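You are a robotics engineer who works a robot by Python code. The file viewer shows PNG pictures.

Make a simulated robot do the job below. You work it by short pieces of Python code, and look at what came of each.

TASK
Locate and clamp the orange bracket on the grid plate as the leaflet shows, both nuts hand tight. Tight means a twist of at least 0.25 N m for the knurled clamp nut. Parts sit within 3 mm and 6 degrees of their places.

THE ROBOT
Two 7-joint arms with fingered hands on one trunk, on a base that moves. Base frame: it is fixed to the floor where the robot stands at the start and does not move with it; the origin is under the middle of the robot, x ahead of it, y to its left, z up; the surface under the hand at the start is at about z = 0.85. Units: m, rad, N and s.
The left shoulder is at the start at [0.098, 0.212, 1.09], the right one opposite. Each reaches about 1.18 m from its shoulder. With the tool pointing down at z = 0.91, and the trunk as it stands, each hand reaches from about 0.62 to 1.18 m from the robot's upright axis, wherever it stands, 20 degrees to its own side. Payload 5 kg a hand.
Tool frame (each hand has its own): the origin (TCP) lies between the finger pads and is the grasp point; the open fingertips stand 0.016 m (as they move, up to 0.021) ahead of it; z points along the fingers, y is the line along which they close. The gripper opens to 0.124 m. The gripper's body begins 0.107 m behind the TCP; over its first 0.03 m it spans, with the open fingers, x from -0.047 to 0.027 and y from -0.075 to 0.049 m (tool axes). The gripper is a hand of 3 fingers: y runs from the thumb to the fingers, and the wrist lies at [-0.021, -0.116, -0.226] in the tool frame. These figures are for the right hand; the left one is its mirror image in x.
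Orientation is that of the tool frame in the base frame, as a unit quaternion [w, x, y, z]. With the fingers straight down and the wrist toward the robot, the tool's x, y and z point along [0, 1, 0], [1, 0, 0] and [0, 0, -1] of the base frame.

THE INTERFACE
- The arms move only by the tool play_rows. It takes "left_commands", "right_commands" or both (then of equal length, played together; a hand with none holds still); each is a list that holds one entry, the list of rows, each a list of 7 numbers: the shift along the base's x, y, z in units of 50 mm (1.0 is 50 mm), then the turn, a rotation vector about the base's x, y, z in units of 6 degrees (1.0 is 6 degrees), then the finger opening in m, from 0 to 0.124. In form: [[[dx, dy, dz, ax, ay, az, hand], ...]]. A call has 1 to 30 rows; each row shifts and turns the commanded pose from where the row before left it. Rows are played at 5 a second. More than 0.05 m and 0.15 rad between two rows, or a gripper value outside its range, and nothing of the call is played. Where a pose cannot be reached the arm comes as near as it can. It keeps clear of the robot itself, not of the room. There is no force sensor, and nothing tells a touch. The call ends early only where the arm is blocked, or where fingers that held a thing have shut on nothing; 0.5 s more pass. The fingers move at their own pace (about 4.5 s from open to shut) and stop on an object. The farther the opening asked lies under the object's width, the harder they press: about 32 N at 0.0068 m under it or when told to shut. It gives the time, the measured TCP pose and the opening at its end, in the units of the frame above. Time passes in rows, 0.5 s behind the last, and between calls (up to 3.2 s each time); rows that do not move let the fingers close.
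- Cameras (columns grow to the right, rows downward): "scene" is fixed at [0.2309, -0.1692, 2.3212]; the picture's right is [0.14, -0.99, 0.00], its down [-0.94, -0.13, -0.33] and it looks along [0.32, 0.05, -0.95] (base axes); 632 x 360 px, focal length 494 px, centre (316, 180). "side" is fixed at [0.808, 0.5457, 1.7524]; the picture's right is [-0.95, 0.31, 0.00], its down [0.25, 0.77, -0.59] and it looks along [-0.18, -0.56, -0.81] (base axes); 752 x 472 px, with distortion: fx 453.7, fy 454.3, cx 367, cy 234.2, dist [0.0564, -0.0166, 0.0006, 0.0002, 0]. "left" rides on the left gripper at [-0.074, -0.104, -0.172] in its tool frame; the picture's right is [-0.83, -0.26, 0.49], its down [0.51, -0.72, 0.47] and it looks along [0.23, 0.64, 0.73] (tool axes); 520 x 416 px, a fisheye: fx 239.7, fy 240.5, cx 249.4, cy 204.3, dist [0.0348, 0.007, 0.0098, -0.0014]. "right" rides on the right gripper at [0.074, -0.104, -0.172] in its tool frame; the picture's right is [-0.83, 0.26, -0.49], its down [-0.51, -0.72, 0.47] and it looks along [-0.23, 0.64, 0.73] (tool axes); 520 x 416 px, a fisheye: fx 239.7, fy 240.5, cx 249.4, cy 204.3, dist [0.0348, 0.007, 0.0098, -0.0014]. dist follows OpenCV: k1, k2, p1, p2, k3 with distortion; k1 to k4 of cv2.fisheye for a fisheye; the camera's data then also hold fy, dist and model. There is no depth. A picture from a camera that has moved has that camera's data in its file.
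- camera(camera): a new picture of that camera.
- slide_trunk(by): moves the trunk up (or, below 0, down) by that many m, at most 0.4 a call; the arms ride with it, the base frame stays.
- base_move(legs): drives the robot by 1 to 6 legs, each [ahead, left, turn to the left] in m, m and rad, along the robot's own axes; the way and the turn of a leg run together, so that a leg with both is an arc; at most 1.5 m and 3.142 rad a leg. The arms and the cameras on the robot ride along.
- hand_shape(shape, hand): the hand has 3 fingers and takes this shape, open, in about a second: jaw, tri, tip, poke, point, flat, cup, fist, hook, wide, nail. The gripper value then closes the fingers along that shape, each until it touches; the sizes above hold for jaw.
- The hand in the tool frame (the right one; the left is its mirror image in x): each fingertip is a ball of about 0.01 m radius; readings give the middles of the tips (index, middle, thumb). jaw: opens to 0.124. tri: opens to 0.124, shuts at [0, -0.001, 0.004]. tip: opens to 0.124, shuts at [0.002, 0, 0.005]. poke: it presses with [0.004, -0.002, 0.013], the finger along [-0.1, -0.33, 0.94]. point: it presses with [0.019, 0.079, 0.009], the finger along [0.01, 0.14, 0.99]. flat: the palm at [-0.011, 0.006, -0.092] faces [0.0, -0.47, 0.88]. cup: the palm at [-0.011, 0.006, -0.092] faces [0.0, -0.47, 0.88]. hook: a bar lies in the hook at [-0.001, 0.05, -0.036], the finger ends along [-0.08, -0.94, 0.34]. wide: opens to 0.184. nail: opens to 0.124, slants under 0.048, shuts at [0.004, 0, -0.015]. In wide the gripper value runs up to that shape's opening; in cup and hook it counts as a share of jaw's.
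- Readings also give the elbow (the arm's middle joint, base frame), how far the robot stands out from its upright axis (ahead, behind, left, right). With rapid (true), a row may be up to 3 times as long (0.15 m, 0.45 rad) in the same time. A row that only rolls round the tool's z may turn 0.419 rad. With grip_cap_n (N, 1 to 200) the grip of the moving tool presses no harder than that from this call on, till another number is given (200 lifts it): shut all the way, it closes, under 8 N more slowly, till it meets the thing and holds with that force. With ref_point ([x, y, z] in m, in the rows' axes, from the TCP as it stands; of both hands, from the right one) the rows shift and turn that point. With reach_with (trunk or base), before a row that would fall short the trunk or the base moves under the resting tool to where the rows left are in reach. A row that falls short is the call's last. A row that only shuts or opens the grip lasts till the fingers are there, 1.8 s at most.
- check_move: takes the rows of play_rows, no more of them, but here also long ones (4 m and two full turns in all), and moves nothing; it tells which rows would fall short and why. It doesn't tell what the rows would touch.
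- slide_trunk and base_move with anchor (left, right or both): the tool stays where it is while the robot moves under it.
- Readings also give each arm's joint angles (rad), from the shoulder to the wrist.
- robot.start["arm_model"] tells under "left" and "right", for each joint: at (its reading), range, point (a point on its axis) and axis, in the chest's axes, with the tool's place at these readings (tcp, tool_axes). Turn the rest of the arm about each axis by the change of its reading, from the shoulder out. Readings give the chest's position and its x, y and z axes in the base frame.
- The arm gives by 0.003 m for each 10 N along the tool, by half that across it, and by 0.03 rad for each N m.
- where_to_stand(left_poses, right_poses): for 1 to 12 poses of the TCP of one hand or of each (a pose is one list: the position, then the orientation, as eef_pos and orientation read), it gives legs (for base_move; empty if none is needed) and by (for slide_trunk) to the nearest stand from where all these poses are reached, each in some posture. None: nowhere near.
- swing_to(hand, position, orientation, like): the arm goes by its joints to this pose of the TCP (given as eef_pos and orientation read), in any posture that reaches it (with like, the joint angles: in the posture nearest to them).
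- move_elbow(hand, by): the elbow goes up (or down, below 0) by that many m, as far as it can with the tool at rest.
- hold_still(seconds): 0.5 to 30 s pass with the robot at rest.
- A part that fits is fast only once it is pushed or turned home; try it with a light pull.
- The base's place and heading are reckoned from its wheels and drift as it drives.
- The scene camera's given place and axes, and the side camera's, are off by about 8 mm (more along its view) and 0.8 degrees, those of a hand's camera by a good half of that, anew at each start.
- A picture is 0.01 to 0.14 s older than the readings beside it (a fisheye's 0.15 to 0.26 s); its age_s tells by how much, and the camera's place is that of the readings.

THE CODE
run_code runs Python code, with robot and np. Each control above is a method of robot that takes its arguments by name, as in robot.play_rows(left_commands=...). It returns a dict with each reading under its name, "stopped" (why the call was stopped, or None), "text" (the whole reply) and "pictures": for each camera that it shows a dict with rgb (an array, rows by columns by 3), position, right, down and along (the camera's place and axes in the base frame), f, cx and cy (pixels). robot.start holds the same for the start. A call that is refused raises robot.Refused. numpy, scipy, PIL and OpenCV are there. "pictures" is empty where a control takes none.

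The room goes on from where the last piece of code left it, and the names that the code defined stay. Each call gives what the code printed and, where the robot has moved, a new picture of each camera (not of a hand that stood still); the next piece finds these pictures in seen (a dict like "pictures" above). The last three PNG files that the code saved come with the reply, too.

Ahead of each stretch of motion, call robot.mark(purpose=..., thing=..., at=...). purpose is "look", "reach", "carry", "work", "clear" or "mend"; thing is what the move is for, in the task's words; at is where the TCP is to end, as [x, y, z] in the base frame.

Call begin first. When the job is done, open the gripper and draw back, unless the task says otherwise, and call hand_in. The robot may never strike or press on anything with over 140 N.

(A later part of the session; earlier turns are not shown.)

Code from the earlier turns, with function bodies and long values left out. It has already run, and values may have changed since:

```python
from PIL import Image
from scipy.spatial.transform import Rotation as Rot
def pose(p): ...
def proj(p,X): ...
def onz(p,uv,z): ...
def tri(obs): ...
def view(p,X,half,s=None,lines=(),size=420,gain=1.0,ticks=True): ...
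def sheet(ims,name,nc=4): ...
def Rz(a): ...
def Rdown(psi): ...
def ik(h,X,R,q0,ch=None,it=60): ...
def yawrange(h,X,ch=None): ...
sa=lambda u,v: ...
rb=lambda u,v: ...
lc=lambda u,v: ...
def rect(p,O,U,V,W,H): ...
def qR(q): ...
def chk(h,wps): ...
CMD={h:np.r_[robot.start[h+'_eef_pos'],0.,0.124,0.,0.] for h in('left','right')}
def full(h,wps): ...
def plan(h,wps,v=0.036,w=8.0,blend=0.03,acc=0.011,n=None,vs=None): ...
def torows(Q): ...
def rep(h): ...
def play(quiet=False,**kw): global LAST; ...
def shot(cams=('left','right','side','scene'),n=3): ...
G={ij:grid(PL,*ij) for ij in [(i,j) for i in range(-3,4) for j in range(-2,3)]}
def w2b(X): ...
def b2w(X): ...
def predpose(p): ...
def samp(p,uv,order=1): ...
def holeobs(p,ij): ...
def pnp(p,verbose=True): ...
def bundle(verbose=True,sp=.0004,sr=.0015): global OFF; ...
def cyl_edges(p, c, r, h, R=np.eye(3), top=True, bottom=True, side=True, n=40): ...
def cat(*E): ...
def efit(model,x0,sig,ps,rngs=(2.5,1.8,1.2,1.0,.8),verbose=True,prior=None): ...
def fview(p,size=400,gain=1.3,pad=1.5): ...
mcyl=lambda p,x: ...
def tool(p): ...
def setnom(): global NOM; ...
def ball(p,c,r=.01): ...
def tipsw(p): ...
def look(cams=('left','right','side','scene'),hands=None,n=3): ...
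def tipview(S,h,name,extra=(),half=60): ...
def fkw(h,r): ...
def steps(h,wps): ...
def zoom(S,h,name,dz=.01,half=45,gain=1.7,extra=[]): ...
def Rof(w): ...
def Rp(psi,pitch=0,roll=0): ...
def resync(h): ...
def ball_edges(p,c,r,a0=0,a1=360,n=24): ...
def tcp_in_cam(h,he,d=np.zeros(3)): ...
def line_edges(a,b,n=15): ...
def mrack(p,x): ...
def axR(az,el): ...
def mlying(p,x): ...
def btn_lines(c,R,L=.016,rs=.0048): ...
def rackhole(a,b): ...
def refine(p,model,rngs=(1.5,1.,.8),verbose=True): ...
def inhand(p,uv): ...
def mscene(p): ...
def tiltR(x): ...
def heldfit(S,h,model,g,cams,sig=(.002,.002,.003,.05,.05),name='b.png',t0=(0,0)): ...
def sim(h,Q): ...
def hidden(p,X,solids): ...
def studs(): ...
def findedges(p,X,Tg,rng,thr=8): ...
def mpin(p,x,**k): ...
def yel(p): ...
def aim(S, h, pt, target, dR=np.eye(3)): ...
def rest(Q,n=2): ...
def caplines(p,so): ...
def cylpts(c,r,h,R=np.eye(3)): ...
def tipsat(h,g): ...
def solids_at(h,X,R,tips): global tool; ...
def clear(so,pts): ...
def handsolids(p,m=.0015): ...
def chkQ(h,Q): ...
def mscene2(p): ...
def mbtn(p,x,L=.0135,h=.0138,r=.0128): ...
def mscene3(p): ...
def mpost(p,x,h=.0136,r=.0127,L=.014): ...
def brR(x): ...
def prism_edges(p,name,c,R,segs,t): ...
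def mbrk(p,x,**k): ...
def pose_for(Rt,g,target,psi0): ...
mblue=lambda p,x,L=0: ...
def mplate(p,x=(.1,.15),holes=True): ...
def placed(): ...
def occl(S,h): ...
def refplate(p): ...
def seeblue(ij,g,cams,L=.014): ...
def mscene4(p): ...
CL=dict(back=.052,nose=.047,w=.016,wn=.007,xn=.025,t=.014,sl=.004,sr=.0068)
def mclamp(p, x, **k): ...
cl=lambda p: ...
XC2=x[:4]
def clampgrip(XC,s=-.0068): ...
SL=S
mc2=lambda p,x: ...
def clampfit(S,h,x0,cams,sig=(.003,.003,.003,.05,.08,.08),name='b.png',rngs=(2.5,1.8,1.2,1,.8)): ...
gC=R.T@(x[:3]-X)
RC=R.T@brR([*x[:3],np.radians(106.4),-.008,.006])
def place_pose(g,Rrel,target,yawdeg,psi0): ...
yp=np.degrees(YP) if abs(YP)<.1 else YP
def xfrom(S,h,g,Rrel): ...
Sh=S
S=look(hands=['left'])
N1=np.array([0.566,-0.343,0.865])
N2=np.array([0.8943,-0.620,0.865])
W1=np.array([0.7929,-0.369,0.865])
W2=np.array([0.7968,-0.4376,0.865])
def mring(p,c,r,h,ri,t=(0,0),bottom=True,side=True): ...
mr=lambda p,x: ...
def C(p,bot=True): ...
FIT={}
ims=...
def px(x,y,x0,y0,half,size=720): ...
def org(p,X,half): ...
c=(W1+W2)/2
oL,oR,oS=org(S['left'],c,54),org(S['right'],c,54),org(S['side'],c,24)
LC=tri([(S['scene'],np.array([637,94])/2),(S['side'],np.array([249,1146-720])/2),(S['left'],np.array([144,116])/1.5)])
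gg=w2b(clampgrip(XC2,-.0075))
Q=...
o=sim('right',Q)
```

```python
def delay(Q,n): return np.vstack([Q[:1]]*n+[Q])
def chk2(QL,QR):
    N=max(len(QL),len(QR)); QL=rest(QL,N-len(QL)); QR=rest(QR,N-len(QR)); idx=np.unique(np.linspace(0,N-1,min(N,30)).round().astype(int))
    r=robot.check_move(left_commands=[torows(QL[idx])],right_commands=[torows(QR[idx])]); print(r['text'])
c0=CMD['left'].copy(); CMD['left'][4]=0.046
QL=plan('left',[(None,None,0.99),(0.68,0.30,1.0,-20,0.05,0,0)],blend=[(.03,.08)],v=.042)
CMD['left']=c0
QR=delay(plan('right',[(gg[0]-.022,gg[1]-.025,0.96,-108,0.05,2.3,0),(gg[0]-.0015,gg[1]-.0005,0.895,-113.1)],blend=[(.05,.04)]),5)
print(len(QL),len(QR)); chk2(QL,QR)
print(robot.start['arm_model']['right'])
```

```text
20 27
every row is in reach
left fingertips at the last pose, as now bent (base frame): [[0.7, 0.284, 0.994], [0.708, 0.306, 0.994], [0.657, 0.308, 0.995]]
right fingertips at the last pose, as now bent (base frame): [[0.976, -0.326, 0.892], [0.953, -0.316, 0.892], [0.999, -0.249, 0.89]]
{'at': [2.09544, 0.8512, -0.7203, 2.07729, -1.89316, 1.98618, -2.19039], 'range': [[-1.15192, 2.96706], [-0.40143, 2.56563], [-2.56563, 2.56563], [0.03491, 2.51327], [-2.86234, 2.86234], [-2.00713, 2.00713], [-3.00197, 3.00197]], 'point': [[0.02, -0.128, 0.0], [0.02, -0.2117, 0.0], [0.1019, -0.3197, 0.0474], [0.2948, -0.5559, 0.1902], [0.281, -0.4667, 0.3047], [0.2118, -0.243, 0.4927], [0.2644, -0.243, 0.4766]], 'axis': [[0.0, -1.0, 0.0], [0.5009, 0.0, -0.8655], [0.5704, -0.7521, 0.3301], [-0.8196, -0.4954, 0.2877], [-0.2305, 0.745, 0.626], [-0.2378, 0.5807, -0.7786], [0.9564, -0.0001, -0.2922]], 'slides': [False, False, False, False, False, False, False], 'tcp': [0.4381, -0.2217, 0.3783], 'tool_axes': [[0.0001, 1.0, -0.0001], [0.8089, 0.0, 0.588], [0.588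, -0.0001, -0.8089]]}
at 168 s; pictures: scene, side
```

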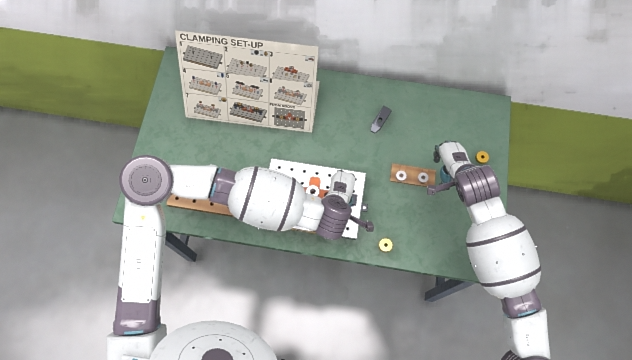

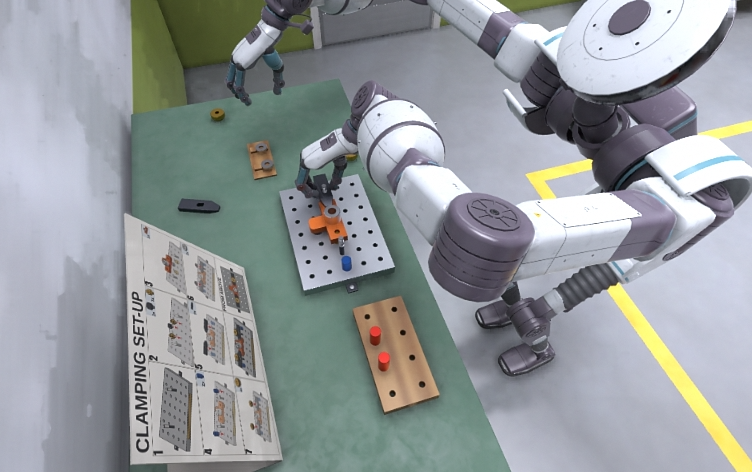

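```python
robot.mark(purpose='clear',thing='strap clamp',at=[0.68,0.30,1.0])
play(left=steps('left',[(None,None,None,None,0.046)]))
robot.mark(purpose='reach',thing='second strap clamp',at=gg.tolist())
play(left=QL,right=rest(QR,2))
S=look(); zoom(S,'right','a.png',dz=.025,half=65)
```

```text
rows 1 t 169.3
left cmd [ 0.6768 -0.1938  0.9252 -0.9     0.046   2.904   0.656 ] err mm [-0.2  0.5 -1.5] deg [0.26 0.07 0.16] open 0.0459 
  tips [[-0.009, 0.0323, 0.0055], [0.0148, 0.0336, 0.0051], [0.0002, -0.0327, 0.0032]] q [ 2.53  0.17 -1.78  1.89  1.14 -1.45  1.77] elbow [0.5506, 0.2556, 1.2388] chest [0.0825, -0.0002, 1.102]
rows 28 t 175.2
left cmd [  0.68   0.3    1.   -20.     0.05   0.     0.  ] err mm [ 0.1 -1.4 -1.6] deg [-0.03 -0.16  0.05] open 0.0485 
  tips [[-0.0082, 0.0341, 0.0045], [0.0142, 0.034, 0.0049], [-0.0004, -0.035, 0.0033]] q [ 2.62  1.27 -1.76  2.1   1.48 -1.13  0.54] elbow [0.2567, 0.6565, 1.1628] chest [0.0808, 0.0002, 1.1049]
right cmd [   0.9832   -0.2858    0.895  -113.1       0.05      2.3       0.    ] err mm [-0.6 -0.2 -0.1] deg [ 0.05  0.45 -0.11] open 0.0508 
  tips [[0.008, 0.0352, 0.0048], [-0.0156, 0.0347, 0.0054], [0.0004, -0.0358, 0.0034]] q [ 2.29  0.11 -1.97  0.36 -1.74  1.92 -1.03] elbow [0.5766, -0.2283, 1.1242] chest [0.0808, 0.0002, 1.1049]
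left holes 20 / 20 rad 5.3 med px 0.048 d mm [ 0.62  0.62 -1.29] mrad [ 0.  -0.5 -1.7]
  tool W [0.6803 0.3    0.9944] minus cmd mm [ 0.73 -0.14 -1.89] deg [-0.08 -0.1   0.19]
right holes 6 / 6 rad 5.44 med px 0.038 d mm [ 2.13  3.43 -1.34] mrad [ 4.   0.3 -0.5]
  tool W [ 0.9842 -0.2824  0.8917] minus cmd mm [1.34 3.24 0.43] deg [-0.34  0.43 -0.05]
at 175 s; pictures: scene, right, left, side, a.png
```

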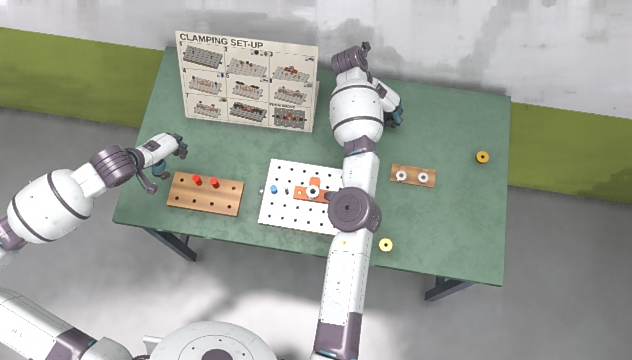

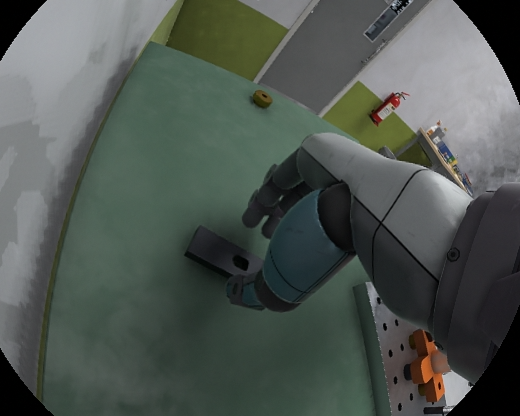

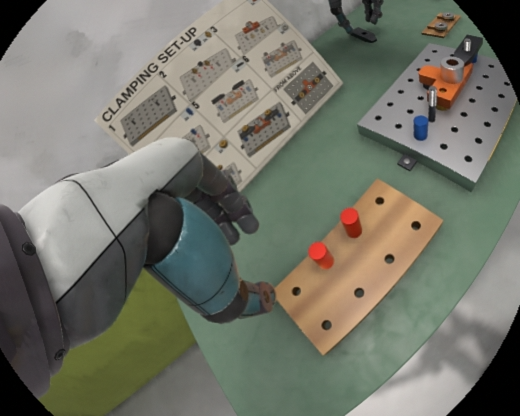

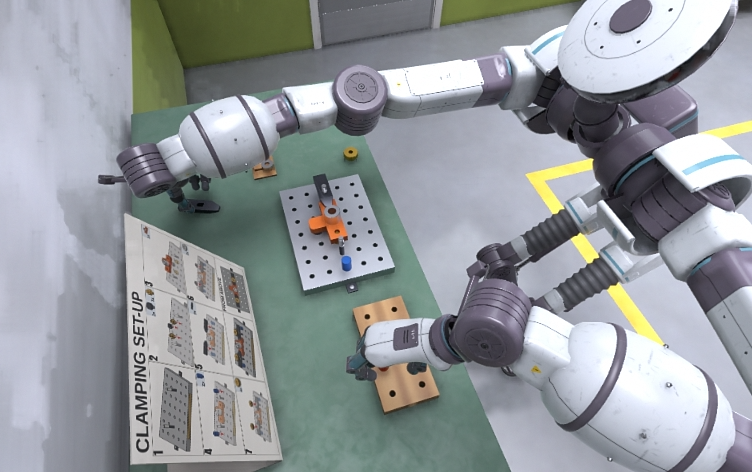

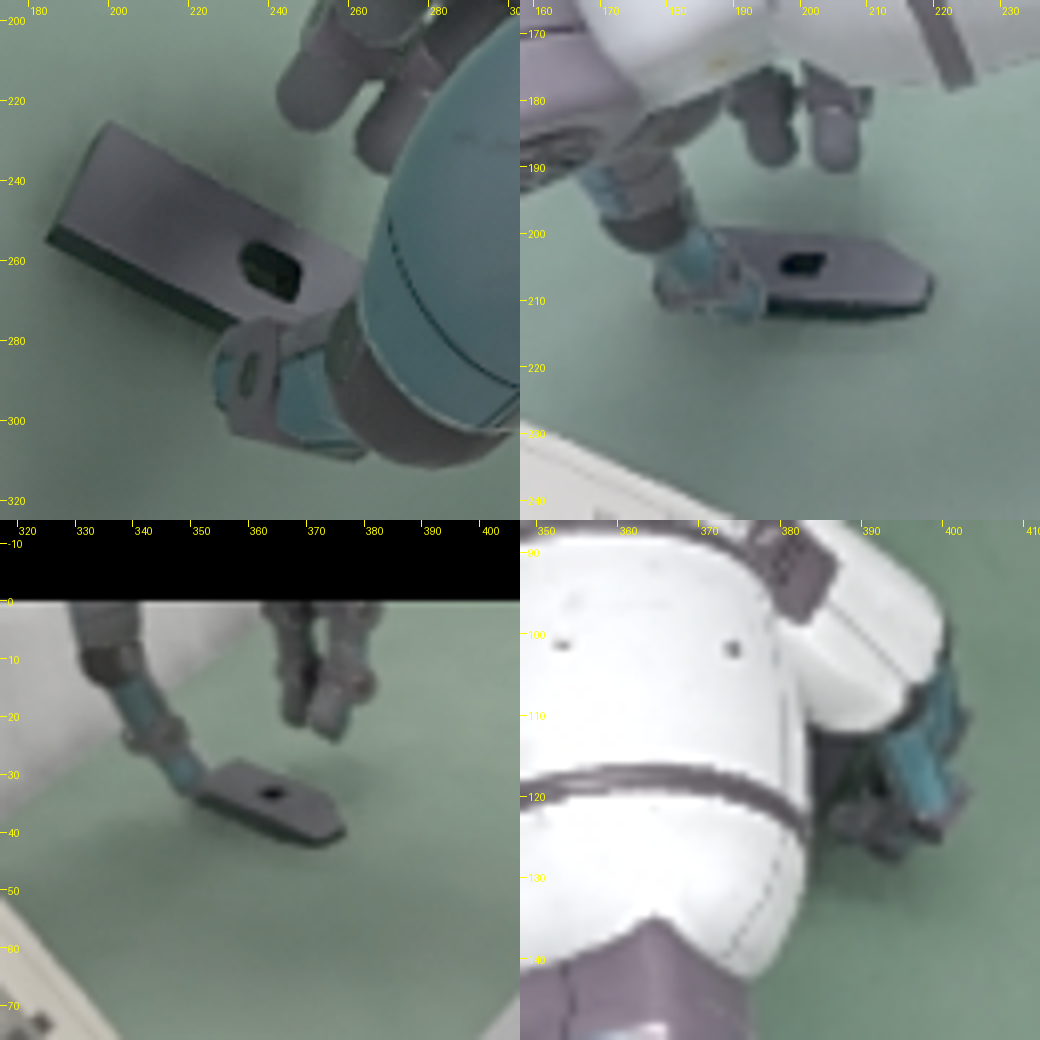

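```python
occl(S,'right'); p=S['right']; Sr=S
x=clampfit(S,'right',[*XC2,0,0],['right'],sig=(.004,.004,.0005,.05,1e-4,1e-4),rngs=(5,3.5,2.5,1.8,1.2,1,.8))
x=clampfit(S,'right',x,['right'],sig=(.004,.004,.005,.05,1e-4,1e-4))
refplate(p)
x=clampfit(S,'right',[*x[:2],.8607,x[3],0,0],['right'],sig=(.004,.004,.0005,.05,1e-4,1e-4),rngs=(5,3.5,2.5,1.8,1.2,1,.8))
x=clampfit(S,'right',x,['right','side'],sig=(.004,.004,.003,.05,1e-4,1e-4))
X,R=tool(p); tp=X+np.array(p['tips'])@R.T
def circ(p,c,r):
    d=c-pose(p)[1]; d/=np.linalg.norm(d); u=np.cross(d,[0,0,1.]); u/=np.linalg.norm(u); v=np.cross(d,u); t=np.linspace(0,2*np.pi,40)[:,None]; return c+r*(np.cos(t)*u+np.sin(t)*v)
sheet([view(S[c],X-[0,0,.015],hf,size=520,gain=1.7,lines=[circ(S[c],t,r) for t,r in zip(tp,(.009,.009,.01))]) for c,hf in(('right',60),('side',28),('left',26))],'a.png')
```

```text
fit [ 977.47 -281.82  861.18 2743.17   -0.      0.  ] +- [0.26 0.25 0.46 4.65 0.1  0.1 ] ['46/73']
in tool [-6.23  0.66 30.61] yaw/tilt deg [157.17  -0.     0.  ] tips in clamp frame [[-14.2, 33.3, 27.4], [9.4, 32.7, 26.9], [-6.9, -37.7, 25.4]]
fit [ 978.18 -281.12  862.76 2741.04   -0.      0.  ] +- [0.35 0.33 0.7  4.4  0.1  0.1 ] ['45/73']
in tool [-5.86 -0.19 28.98] yaw/tilt deg [157.05  -0.     0.  ] tips in clamp frame [[-13.9, 34.2, 25.8], [9.7, 33.7, 25.3], [-6.5, -36.8, 23.8]]
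refine [-0.45 -0.9   0.34 -2.01 -0.2   1.55] 95 / 98 tool [ 0.9838 -0.2829  0.8918] minus cmd [0.94 2.73 0.56]
fit [ 977.12 -282.23  861.41 2740.85   -0.      0.  ] +- [0.25 0.25 0.46 4.59 0.1  0.1 ] ['45/73']
in tool [-6.24  0.62 30.49] yaw/tilt deg [157.04  -0.     0.  ] tips in clamp frame [[-14.2, 33.4, 27.2], [9.4, 32.8, 26.7], [-6.9, -37.6, 25.3]]
fit [ 977.4  -281.94  861.88 2737.53   -0.      0.  ] +- [0.29 0.3  0.58 4.6  0.1  0.1 ] ['46/73', '44/73']
in tool [-6.1   0.26 30.  ] yaw/tilt deg [156.85  -0.     0.  ] tips in clamp frame [[-14.1, 33.7, 26.8], [9.5, 33.2, 26.2], [-6.7, -37.3, 24.8]]
at 175 s; pictures: b.png, a.png
```

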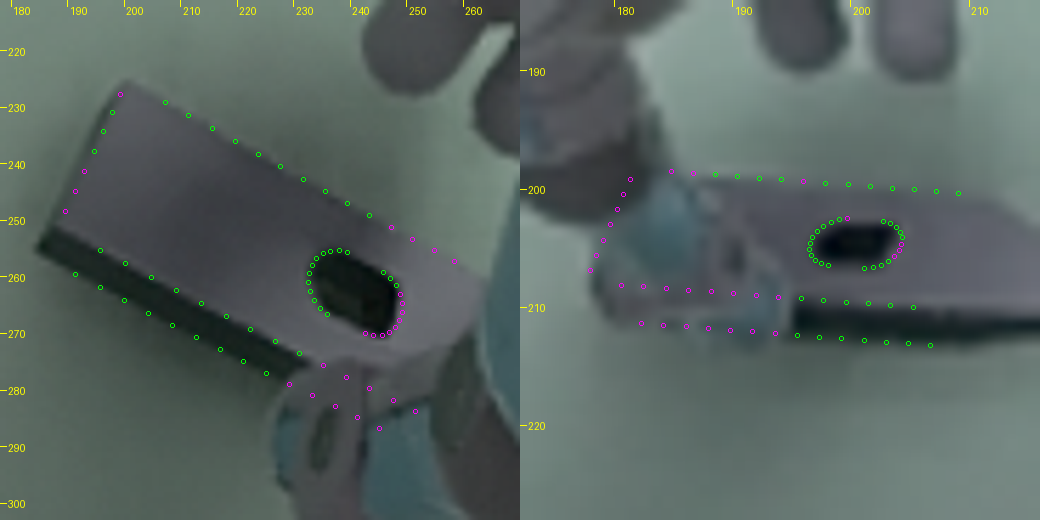

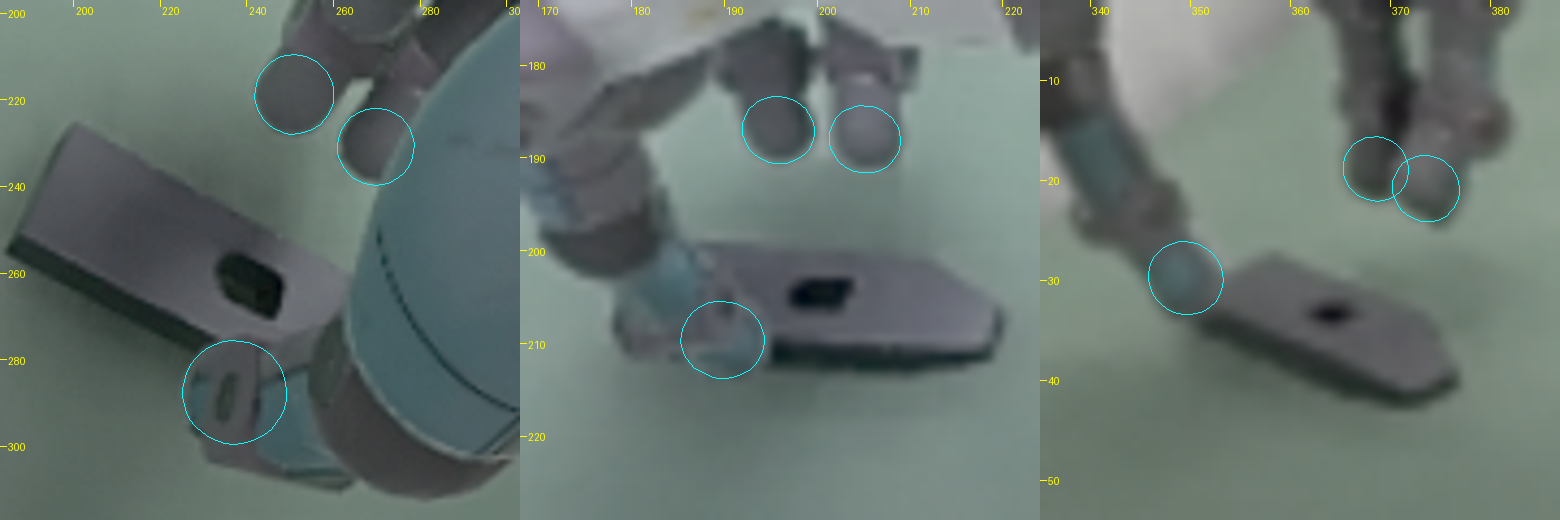

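```python
XC2=x[:4].copy(); d=brR(x)@[-.0008,.0019,0]; tg=CMD['right'][:3]+d; tg[2]=.8660
robot.mark(purpose='reach',thing='second strap clamp',at=tg.tolist())
Q=plan('right',[(tg[0],tg[1],0.872,None,0.042,2.1),(None,None,tg[2])],vs=[.012,.004],blend=.002)
Q=rest(Q,1); Qc=Q[-1].copy(); Qc[4]=0
play(right=rest(np.vstack([Q,Qc]),3),grip_cap_n=12)
S=look(hands=['right']); occl(S,'right'); refplate(S['right']); zoom(S,'right','a.png',dz=.008,half=55)
x=clampfit(S,'right',x,['right','side'],rngs=(4,2.5,1.8,1.2,1,.8))
```

```text
rows 10 t 178.0
right cmd [   0.9831   -0.2879    0.866  -113.1       0.        2.1       0.    ] err mm [0.8 0.1 2.1] deg [-0.07  0.28 -0.11] open 0.0281 
  tips [[0.0091, 0.0228, 0.0048], [-0.0166, 0.0234, 0.0051], [-0.0003, -0.0251, 0.0031]] q [ 2.26  0.11 -1.97  0.36 -1.75  1.89 -1.02] elbow [0.5772, -0.2314, 1.1121] chest [0.0806, 0.0007, 1.1049]
right holes 4 / 4 rad 5.29 med px 0.047 d mm [ 0.85 -0.11 -1.31] mrad [-0.7  1.7  3.7]
  tool W [ 0.9832 -0.2864  0.8638] minus cmd mm [0.43 1.26 1.5 ] deg [-0.19  0.34 -0.38]
refine [ 0.67  0.28 -0.12  1.73  1.11 -0.28] 74 / 77 tool [ 0.9837 -0.2864  0.8639] minus cmd [0.92 1.23 1.65]
fit [ 976.84 -283.15  861.27 2749.29  -15.58  -21.95] +- [ 0.39  0.37  0.66 19.5  14.34 30.51] ['27/73', '27/73']
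in tool [-7.62 -0.38  2.65] yaw/tilt deg [157.52  -0.89  -1.26] tips in clamp frame [[-16.3, 23.5, -1.8], [9.4, 23.7, -1.3], [-7.7, -24.6, -1.6]]
at 178 s; pictures: scene, right, side, a.png, b.png
```

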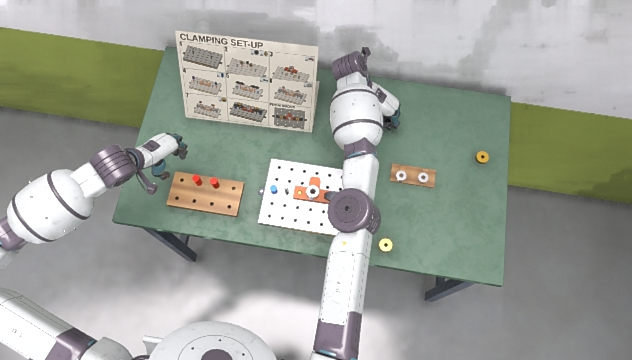

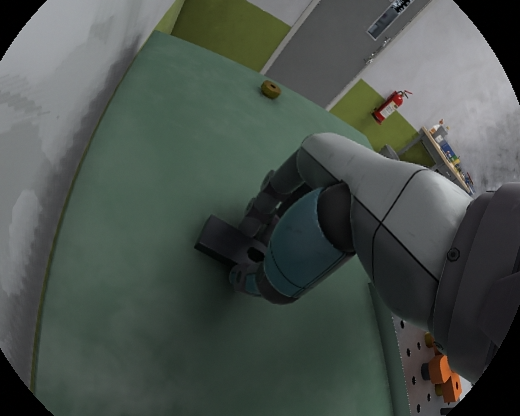

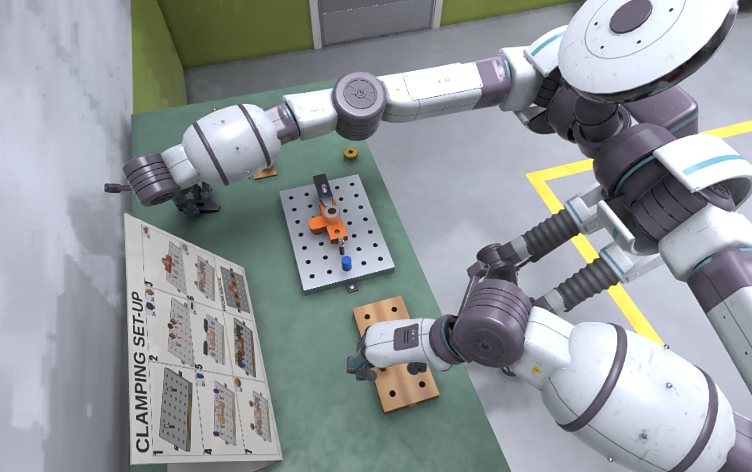

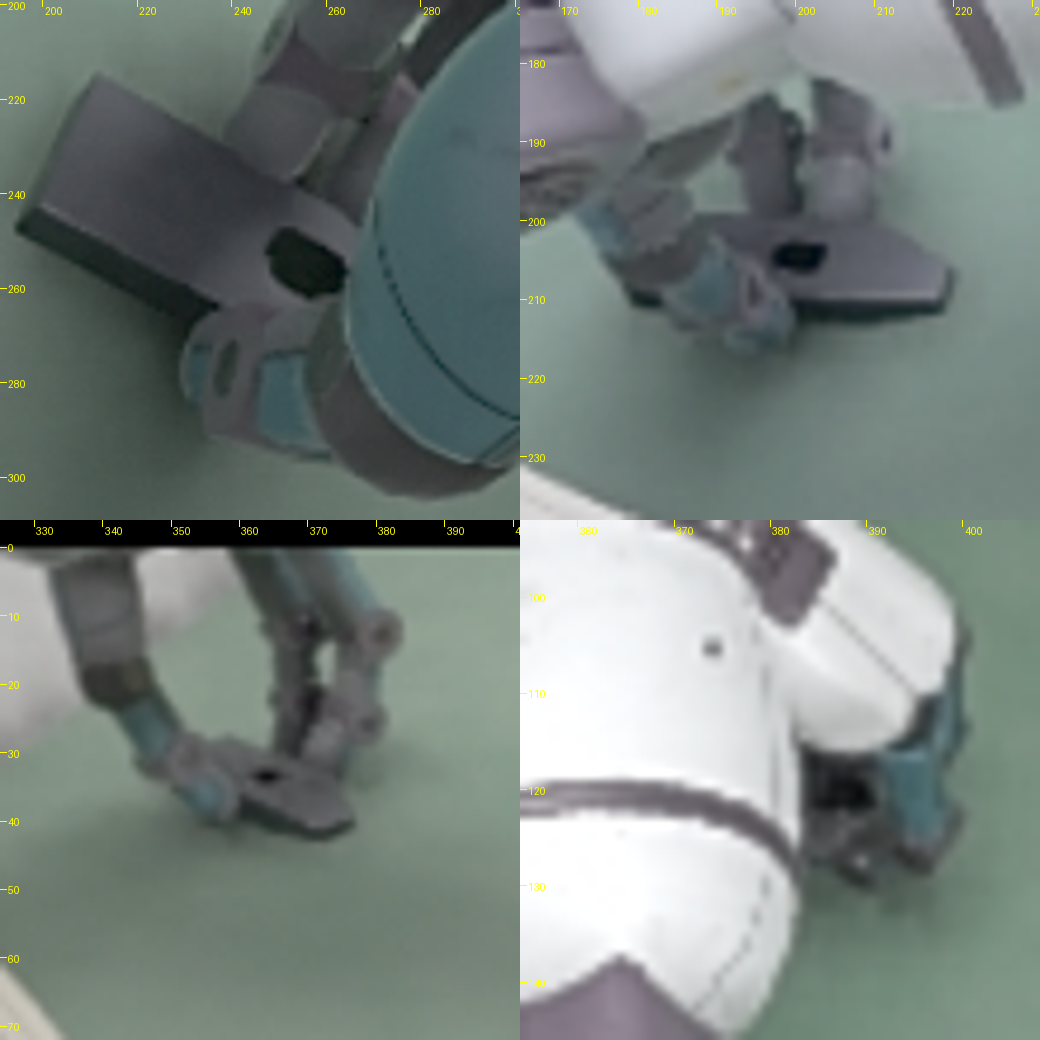

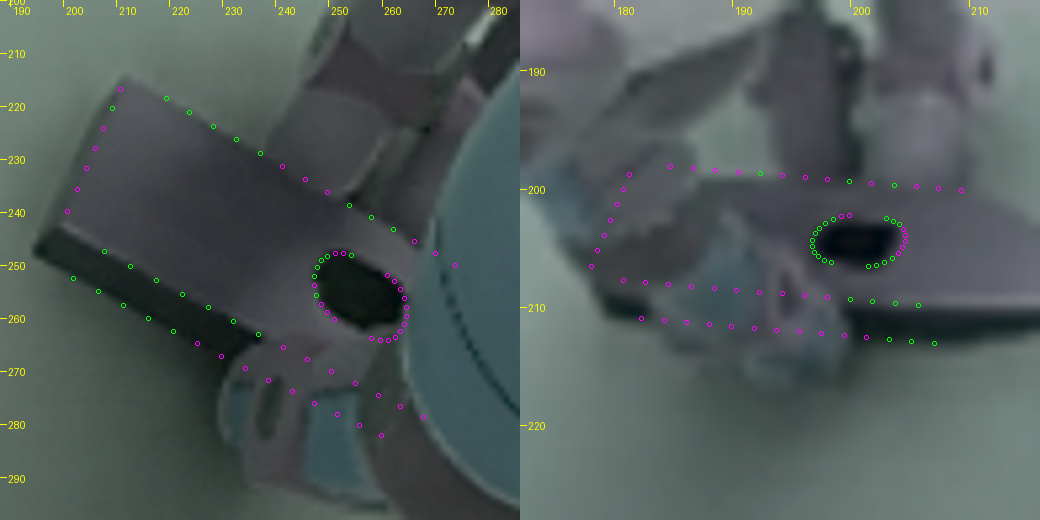

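```python
x=clampfit(S,'right',[*x[:4],0,0],['right','side'],sig=(.003,.003,.003,.05,1e-4,1e-4))
X,R=tool(S['right']); gC=R.T@(x[:3]-X); RC=R.T@brR(x)
robot.mark(purpose='carry',thing='second strap clamp',at=[0.680,-0.018,0.925])
Q=steps('right',[(None,None,z) for z in (0.8676,0.8695,0.872,0.875,0.880)])
play(right=rest(Q,1))
S=look(hands=['right']); occl(S,'right'); refplate(S['right']); zoom(S,'right','a.png',dz=.008,half=55)
x=clampfit(S,'right',xfrom(S,'right',gC,RC),['right','side'])
```

```text
Traceback (most recent call last):
  File "code92", line 1, in <module>
    x=clampfit(S,'right',[*x[:4],0,0],['right','side'],sig=(.003,.003,.003,.05,1e-4,1e-4))
  File "code79", line 2, in clampfit
    ps=[S[c] for c in cams]; x=efit(mclamp,x0,sig,ps,rngs=rngs); X,R=tool(S[h])
                               ~~~~^^^^^^^^^^^^^^^^^^^^^^^^^^^^
  File "code10", line 29, in efit
    s=least_squares(f,x,loss='cauchy',x_scale=np.minimum(sig,np.maximum(sig*.1,1e-4))); x=s.x
  File "code10", line 28, in f
    def f(y): return np.concatenate([(((proj(p,model(p,y)[0])-e)*nr).sum(1)[ok])/(.25 if p['cam'] in CMD else .35) for p,(e,nr,ok) in zip(ps,ob)]+[np.repeat((y-xp)/sig/5,25)])
                                        ~~~~~~~~~~~~~~~~~~~~~^~
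ValueError: operands could not be broadcast together with shapes (59,2) (73,2)
at 178 s; pictures: none, as the robot has not moved
```

```python
KEY=[0]
def mclamp(p,x,**k):
    d={**CL,**k}; R=brR(x); c=np.array(x[:3]); b,w=d['back'],d['w']
    E=[prism_edges(p,'ck%d'%KEY[0],c,R,(((-b,-w),(-b,w),7),((-b,w),(d['xn'],w),14),((d['xn'],-w),(-b,-w),14)),d['t'])]
    if d.get('slot',True):
        t=np.linspace(0,2*np.pi,24,endpoint=False)+.13; E.append((c+np.c_[d['sr']*np.cos(t)+d['sl']*np.sign(np.cos(t)),d['sr']*np.sin(t),0*t]@R.T,np.c_[-np.sin(t),np.cos(t),0*t]@R.T))
    p['self']=[]; return cat(*E)
_cf=clampfit
def clampfit(*a,**k): KEY[0]+=1; return _cf(*a,**k)
x=clampfit(S,'right',[*x[:4],0,0],['right','side'],sig=(.003,.003,.003,.05,1e-3,1e-3))
X,R=tool(S['right']); gC=R.T@(x[:3]-X); RC=R.T@brR(x)
robot.mark(purpose='carry',thing='second strap clamp',at=[0.680,-0.018,0.925])
Q=steps('right',[(None,None,z) for z in (0.8676,0.8695,0.872,0.875,0.880)])
play(right=rest(Q,1))
S=look(hands=['right']); occl(S,'right'); refplate(S['right']); zoom(S,'right','a.png',dz=.008,half=55)
x=clampfit(S,'right',xfrom(S,'right',gC,RC),['right','side'])
```

```text
fit [ 977.08 -282.9   861.76 2733.23   -0.08    0.01] +- [0.39 0.32 0.58 5.19 1.   1.  ] ['27/73', '29/73']
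in tool [-7.5  -0.68  2.14] yaw/tilt deg [156.6  -0.    0. ] tips in clamp frame [[-16.6, 23.6, -1.7], [9.1, 24.2, -1.9], [-7.2, -24.3, -2.1]]
rows 6 t 179.4
right cmd [   0.9831   -0.2879    0.88   -113.1       0.        2.1       0.    ] err mm [-0.3 -2.2 -0.4] deg [-0.27  0.44 -0.22] open 0.0278 
  tips [[0.0095, 0.023, 0.0049], [-0.0166, 0.0234, 0.0051], [-0.0003, -0.0251, 0.0031]] q [ 2.27  0.11 -1.97  0.35 -1.75  1.9  -1.03] elbow [0.5766, -0.2291, 1.1158] chest [0.0813, 0.0004, 1.1049]
right holes 5 / 5 rad 5.46 med px 0.081 d mm [ 2.5   1.59 -5.57] mrad [4.9 2.1 0.7]
  tool W [ 0.985  -0.287   0.8734] minus cmd mm [ 2.23  0.66 -2.86] deg [-0.47  0.51 -0.19]
refine [-0.98 -1.06  0.98 -3.14 -2.22  2.43] 82 / 84 tool [ 0.9845 -0.2875  0.8738] minus cmd [ 1.68  0.18 -2.41]
fit [ 978.45 -283.84  873.57 2713.11   15.91   75.19] +- [ 0.31  0.31  0.46 20.43 10.89 37.82] ['22/73', '32/73']
in tool [-6.98 -0.95  0.25] yaw/tilt deg [155.45   0.91   4.31] tips in clamp frame [[-17.2, 23.7, -2.7], [8.8, 24.7, -4.8], [-6.5, -24.2, -3.1]]
at 179 s; pictures: scene, right, side, a.png, b.png
```

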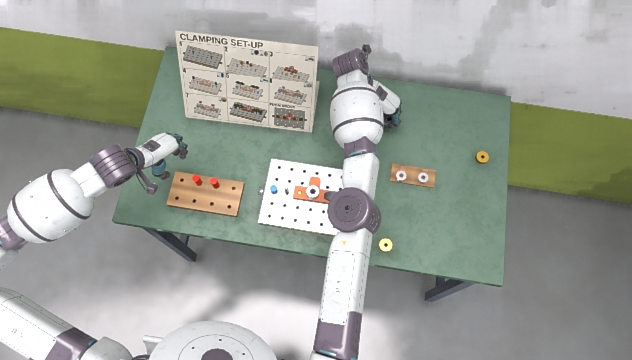

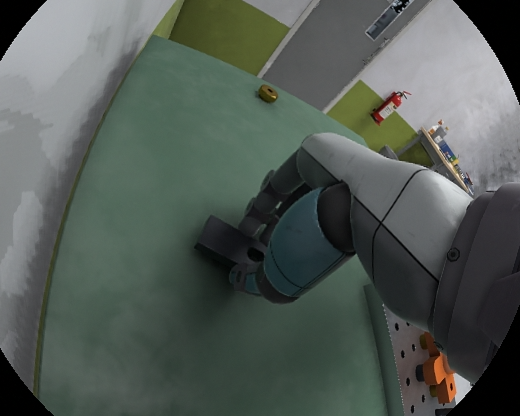

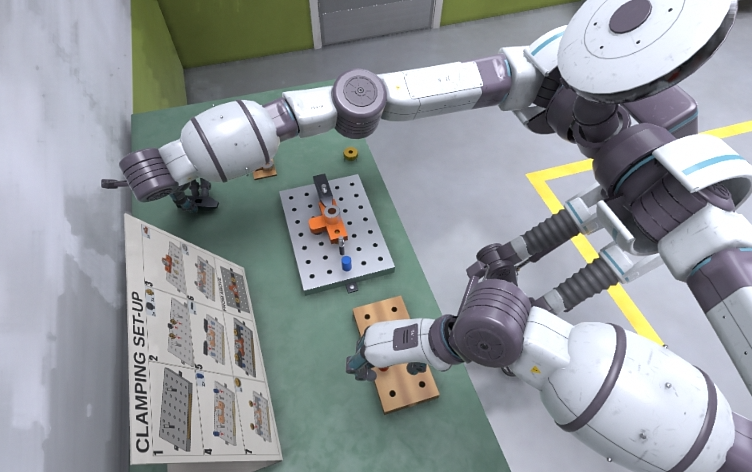

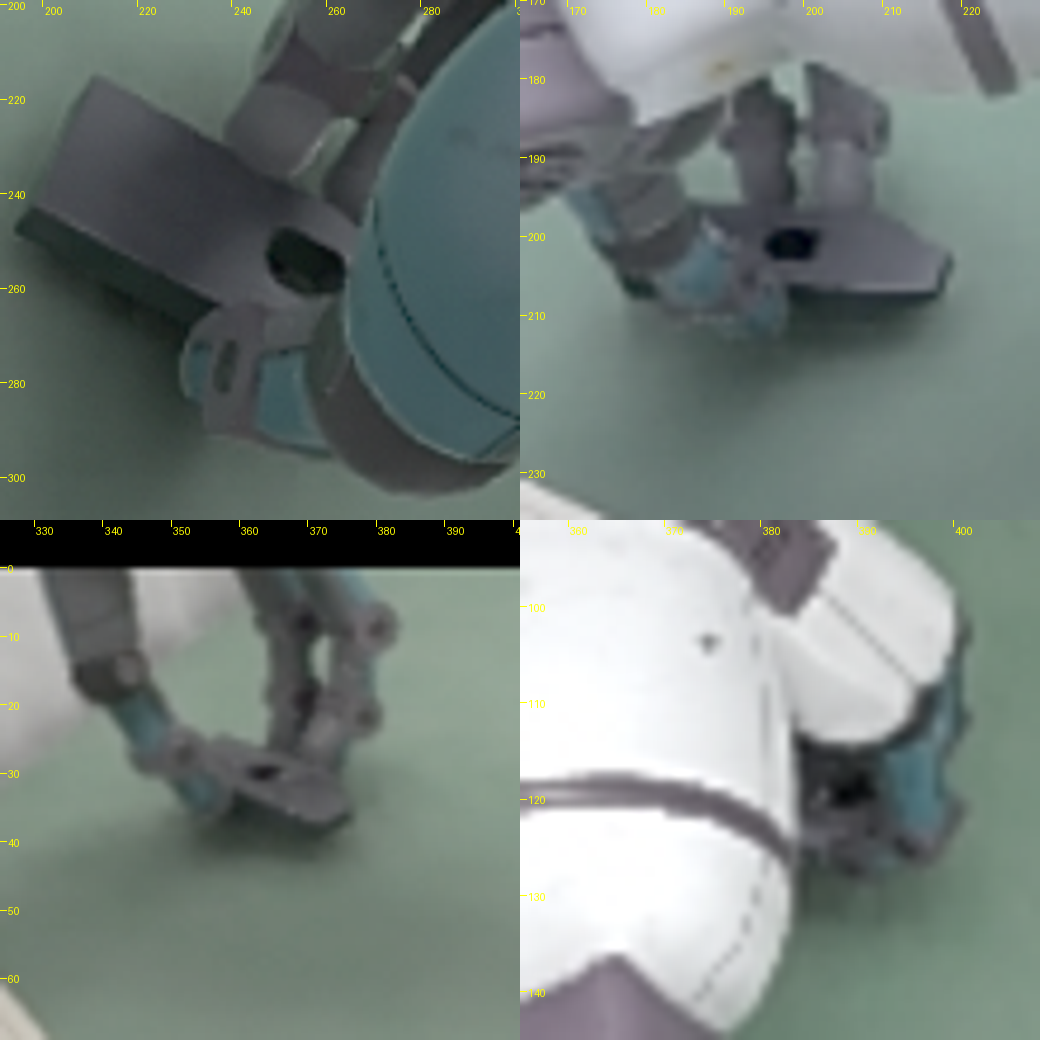

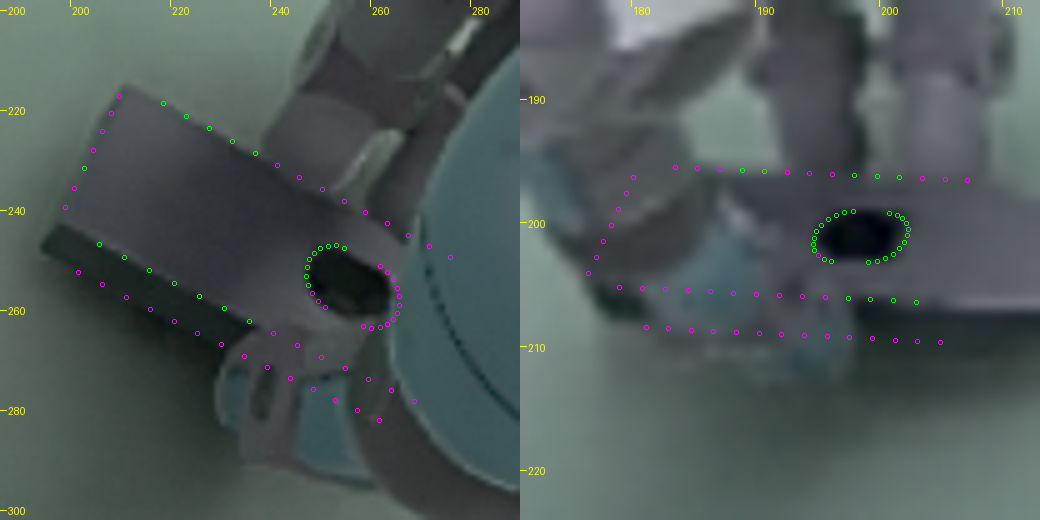

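```python
RC=RC@Rot.from_euler('y',-1.5,degrees=True).as_matrix(); gC=np.array([-.0075,-.0004,.0026])
w=place_pose(gC,RC,[*G[(2,0)][:2],0.954],270+yp,0); w[0]-=.001; w[1]-=.0007; print(w)
Q=plan('right',[(0.965,-0.285,0.965,-107),(w[0]+.02,w[1]-.012,0.985,w[3]-4,None,w[5],w[6]),w],v=.03,acc=.008,w=9,blend=[(.05,.06),(.06,.025)])
print(len(Q)); ok=chkQ('right',Q)
if ok:
    play(right=rest(Q,2))
    S=look(); occl(S,'right'); zoom(S,'right','a.png',dz=.015,half=65)
    x=clampfit(S,'right',xfrom(S,'right',gC,RC),['right','side','left'])
    print('stud',G[(2,0)])
```

```text
[np.float64(0.6799331130261157), np.float64(-0.01878550221758675), np.float64(0.9605203133711712), np.float64(-0.9537772777272868), None, np.float64(2.5132944785364546), np.float64(1.2294693415900904)]
23
every row is in reach
right fingertips at the last pose, as now bent (base frame): [[0.703, -0.011, 0.957], [0.703, -0.036, 0.956], [0.655, -0.019, 0.956]]
rows 24 t 184.3
right cmd [ 0.6799 -0.0188  0.9605 -0.9538  0.      2.5133  1.2295] err mm [-0.  -0.  -0.4] deg [-0.4  -0.07 -0.06] open 0.0276 
  tips [[0.0095, 0.023, 0.0049], [-0.0166, 0.0234, 0.0051], [0.0, -0.0239, 0.0032]] q [ 2.65  0.64 -1.86  2.17 -1.98  1.34 -1.51] elbow [0.4668, -0.4721, 1.2588] chest [0.0815, -0.0005, 1.1015]
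left holes 17 / 17 rad 5.29 med px 0.046 d mm [ 0.29 -0.24 -0.66] mrad [-0.2 -1.2 -1. ]
  tool W [0.6803 0.2996 0.9948] minus cmd mm [ 0.7  -0.59 -1.44] deg [-0.04 -0.1   0.19]
right holes 15 / 15 rad 5.77 med px 0.05 d mm [-0.1   0.65 -2.14] mrad [4.  4.  0.7]
  tool W [ 0.6791 -0.0181  0.9574] minus cmd mm [-0.46  0.53  0.59] deg [-0.33 -0.4  -0.11]
fit [  679.08   -24.14   954.44 -1591.44    -3.11    -8.22] +- [0.16 0.17 0.22 4.44 5.02 7.39] ['27/73', '44/66', '52/80']
in tool [-6.1  -0.05  2.83] yaw/tilt deg [-91.18  -0.18  -0.47] tips in clamp frame [[-15.7, 23.1, -0.8], [10.4, 23.6, -1.5], [-6.0, -23.8, -1.3]]
stud [ 0.6801 -0.0253  0.872 ]
at 184 s; pictures: scene, right, side, a.png, b.png
```

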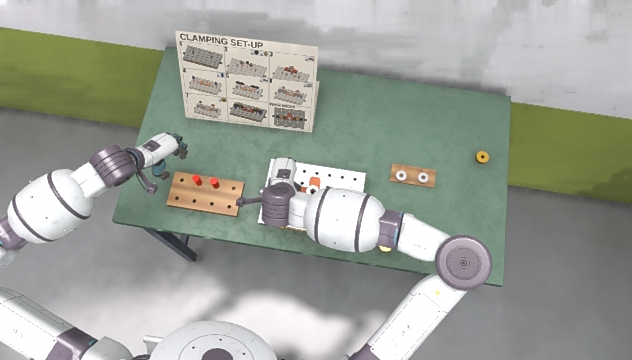

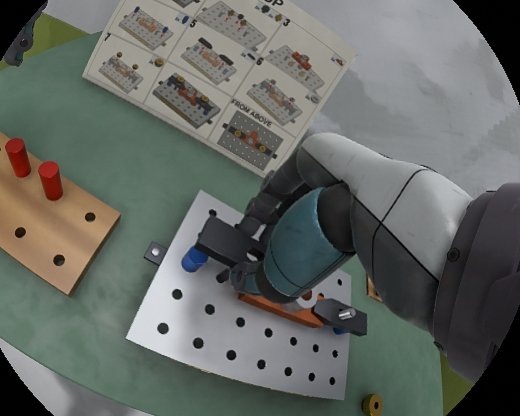

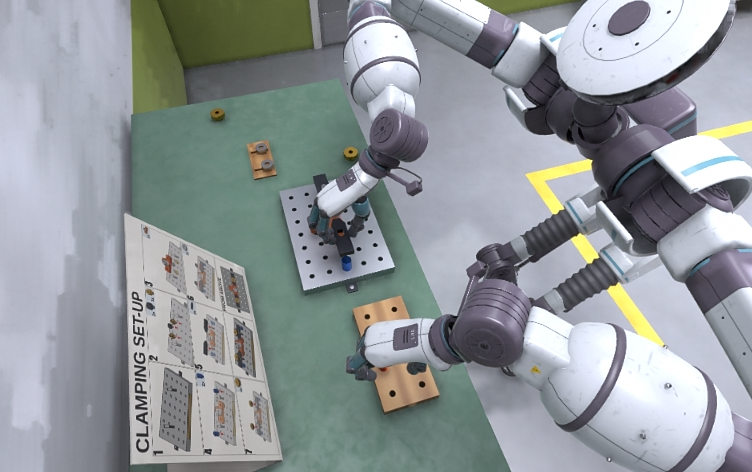

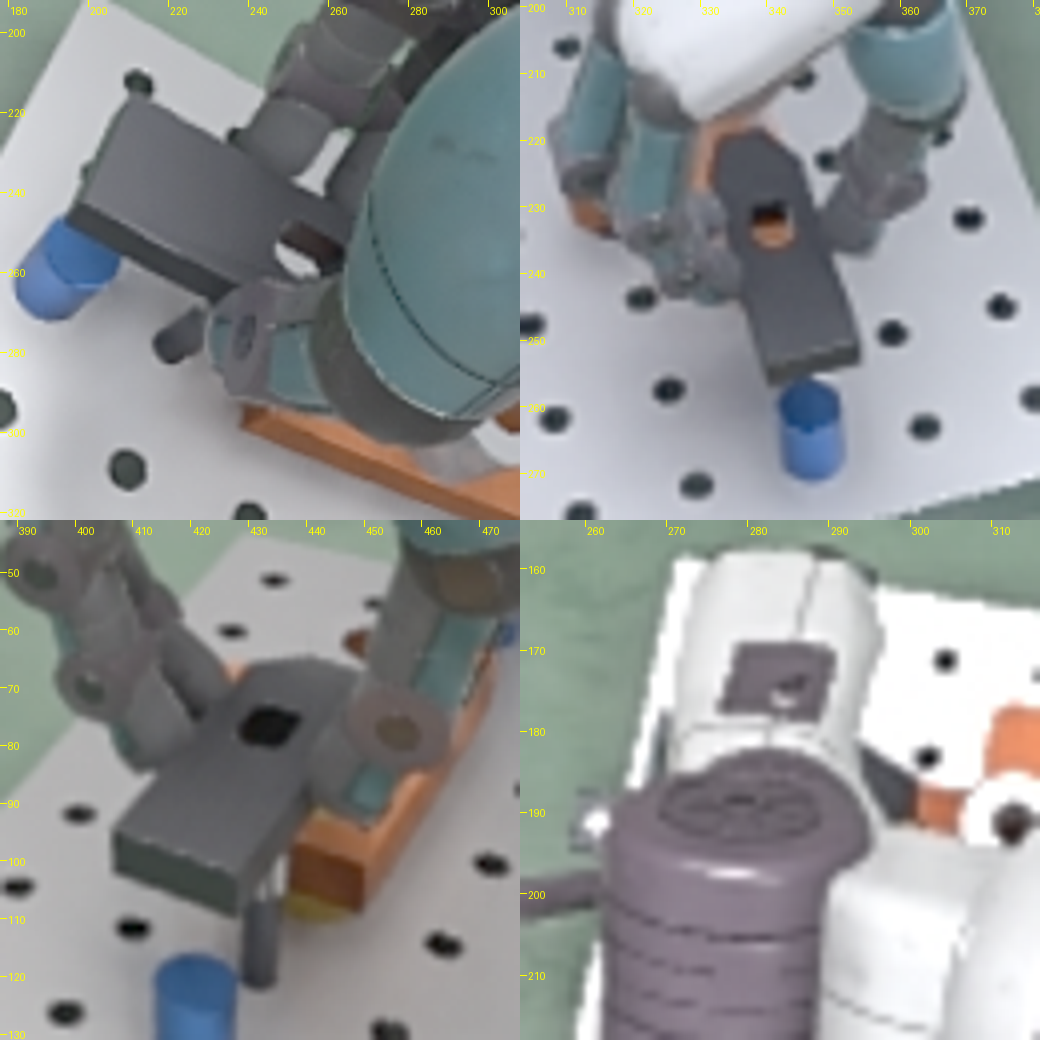

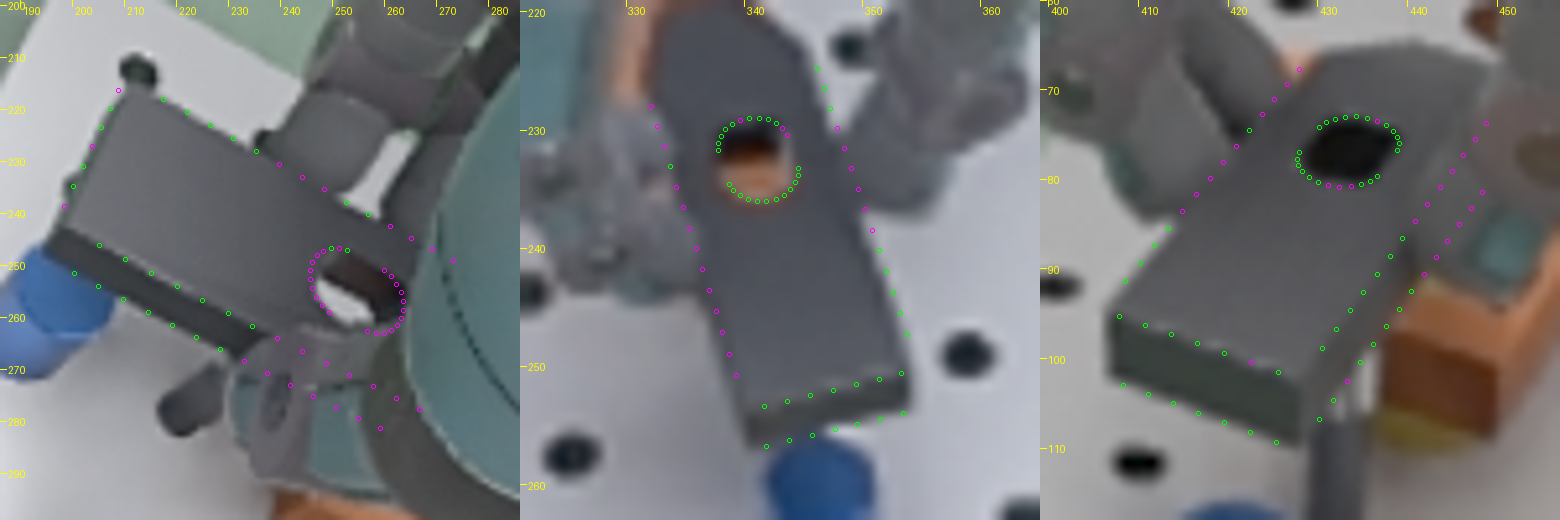

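```python
CL['t']=.0137
X,R=tool(S['right']); gC=R.T@(x[:3]-X); RC=R.T@brR(x)
w=aim(S,'right',x[:3],[*G[(2,0)][:2],0.951],Rz(.3)); print(w); zoffR=w[2]-.951
Q=steps('right',[w,(None,None,w[2]-.003),(None,None,w[2]-.006),(None,None,w[2]-.009)])
play(right=rest(Q,1))
S=look(); occl(S,'right'); zoom(S,'right','a.png',dz=.01,half=60)
x=clampfit(S,'right',xfrom(S,'right',gC,RC),['right','side','left'])
```

```text
[np.float64(0.6809666578791936), np.float64(-0.019997238372612476), np.float64(0.9570811079092287), np.float64(-0.6537772777272873), None, np.float64(2.513294478536442), np.float64(1.2294693415900904)]
rows 5 t 185.5
right cmd [ 0.681  -0.02    0.9481 -0.6538  0.      2.5133  1.2295] err mm [ 0.2 -0.6  0.2] deg [-0.4  -0.07 -0.36] open 0.0276 
  tips [[0.0095, 0.023, 0.0049], [-0.0166, 0.0234, 0.0051], [0.0006, -0.0243, 0.0038]] q [ 2.63  0.64 -1.87  2.17 -2.    1.33 -1.5 ] elbow [0.4694, -0.4704, 1.2508] chest [0.0815, -0.0007, 1.1015]
left holes 18 / 18 rad 5.31 med px 0.057 d mm [ 0.05  0.07 -0.68] mrad [ 0.2 -1.4 -1.4]
  tool W [0.6801 0.2998 0.9947] minus cmd mm [ 0.53 -0.42 -1.53] deg [-0.05 -0.12  0.19]
right holes 15 / 15 rad 5.77 med px 0.066 d mm [0.03 1.57 0.68] mrad [3.  2.5 1.8]
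  tool W [ 0.6802 -0.0188  0.9473] minus cmd mm [-0.35  1.05  2.95] deg [-0.25 -0.35 -0.44]
fit [  680.79   -24.6    943.21 -1594.45     2.89   -18.97] +- [0.16 0.18 0.23 5.21 5.58 7.94] ['27/73', '40/66', '24/80']
in tool [-5.89  0.46  4.01] yaw/tilt deg [-91.36   0.17  -1.09] tips in clamp frame [[-15.5, 22.5, 0.0], [10.6, 23.0, -0.5], [-6.4, -24.8, -0.5]]
at 185 s; pictures: scene, right, side, a.png, b.png
```

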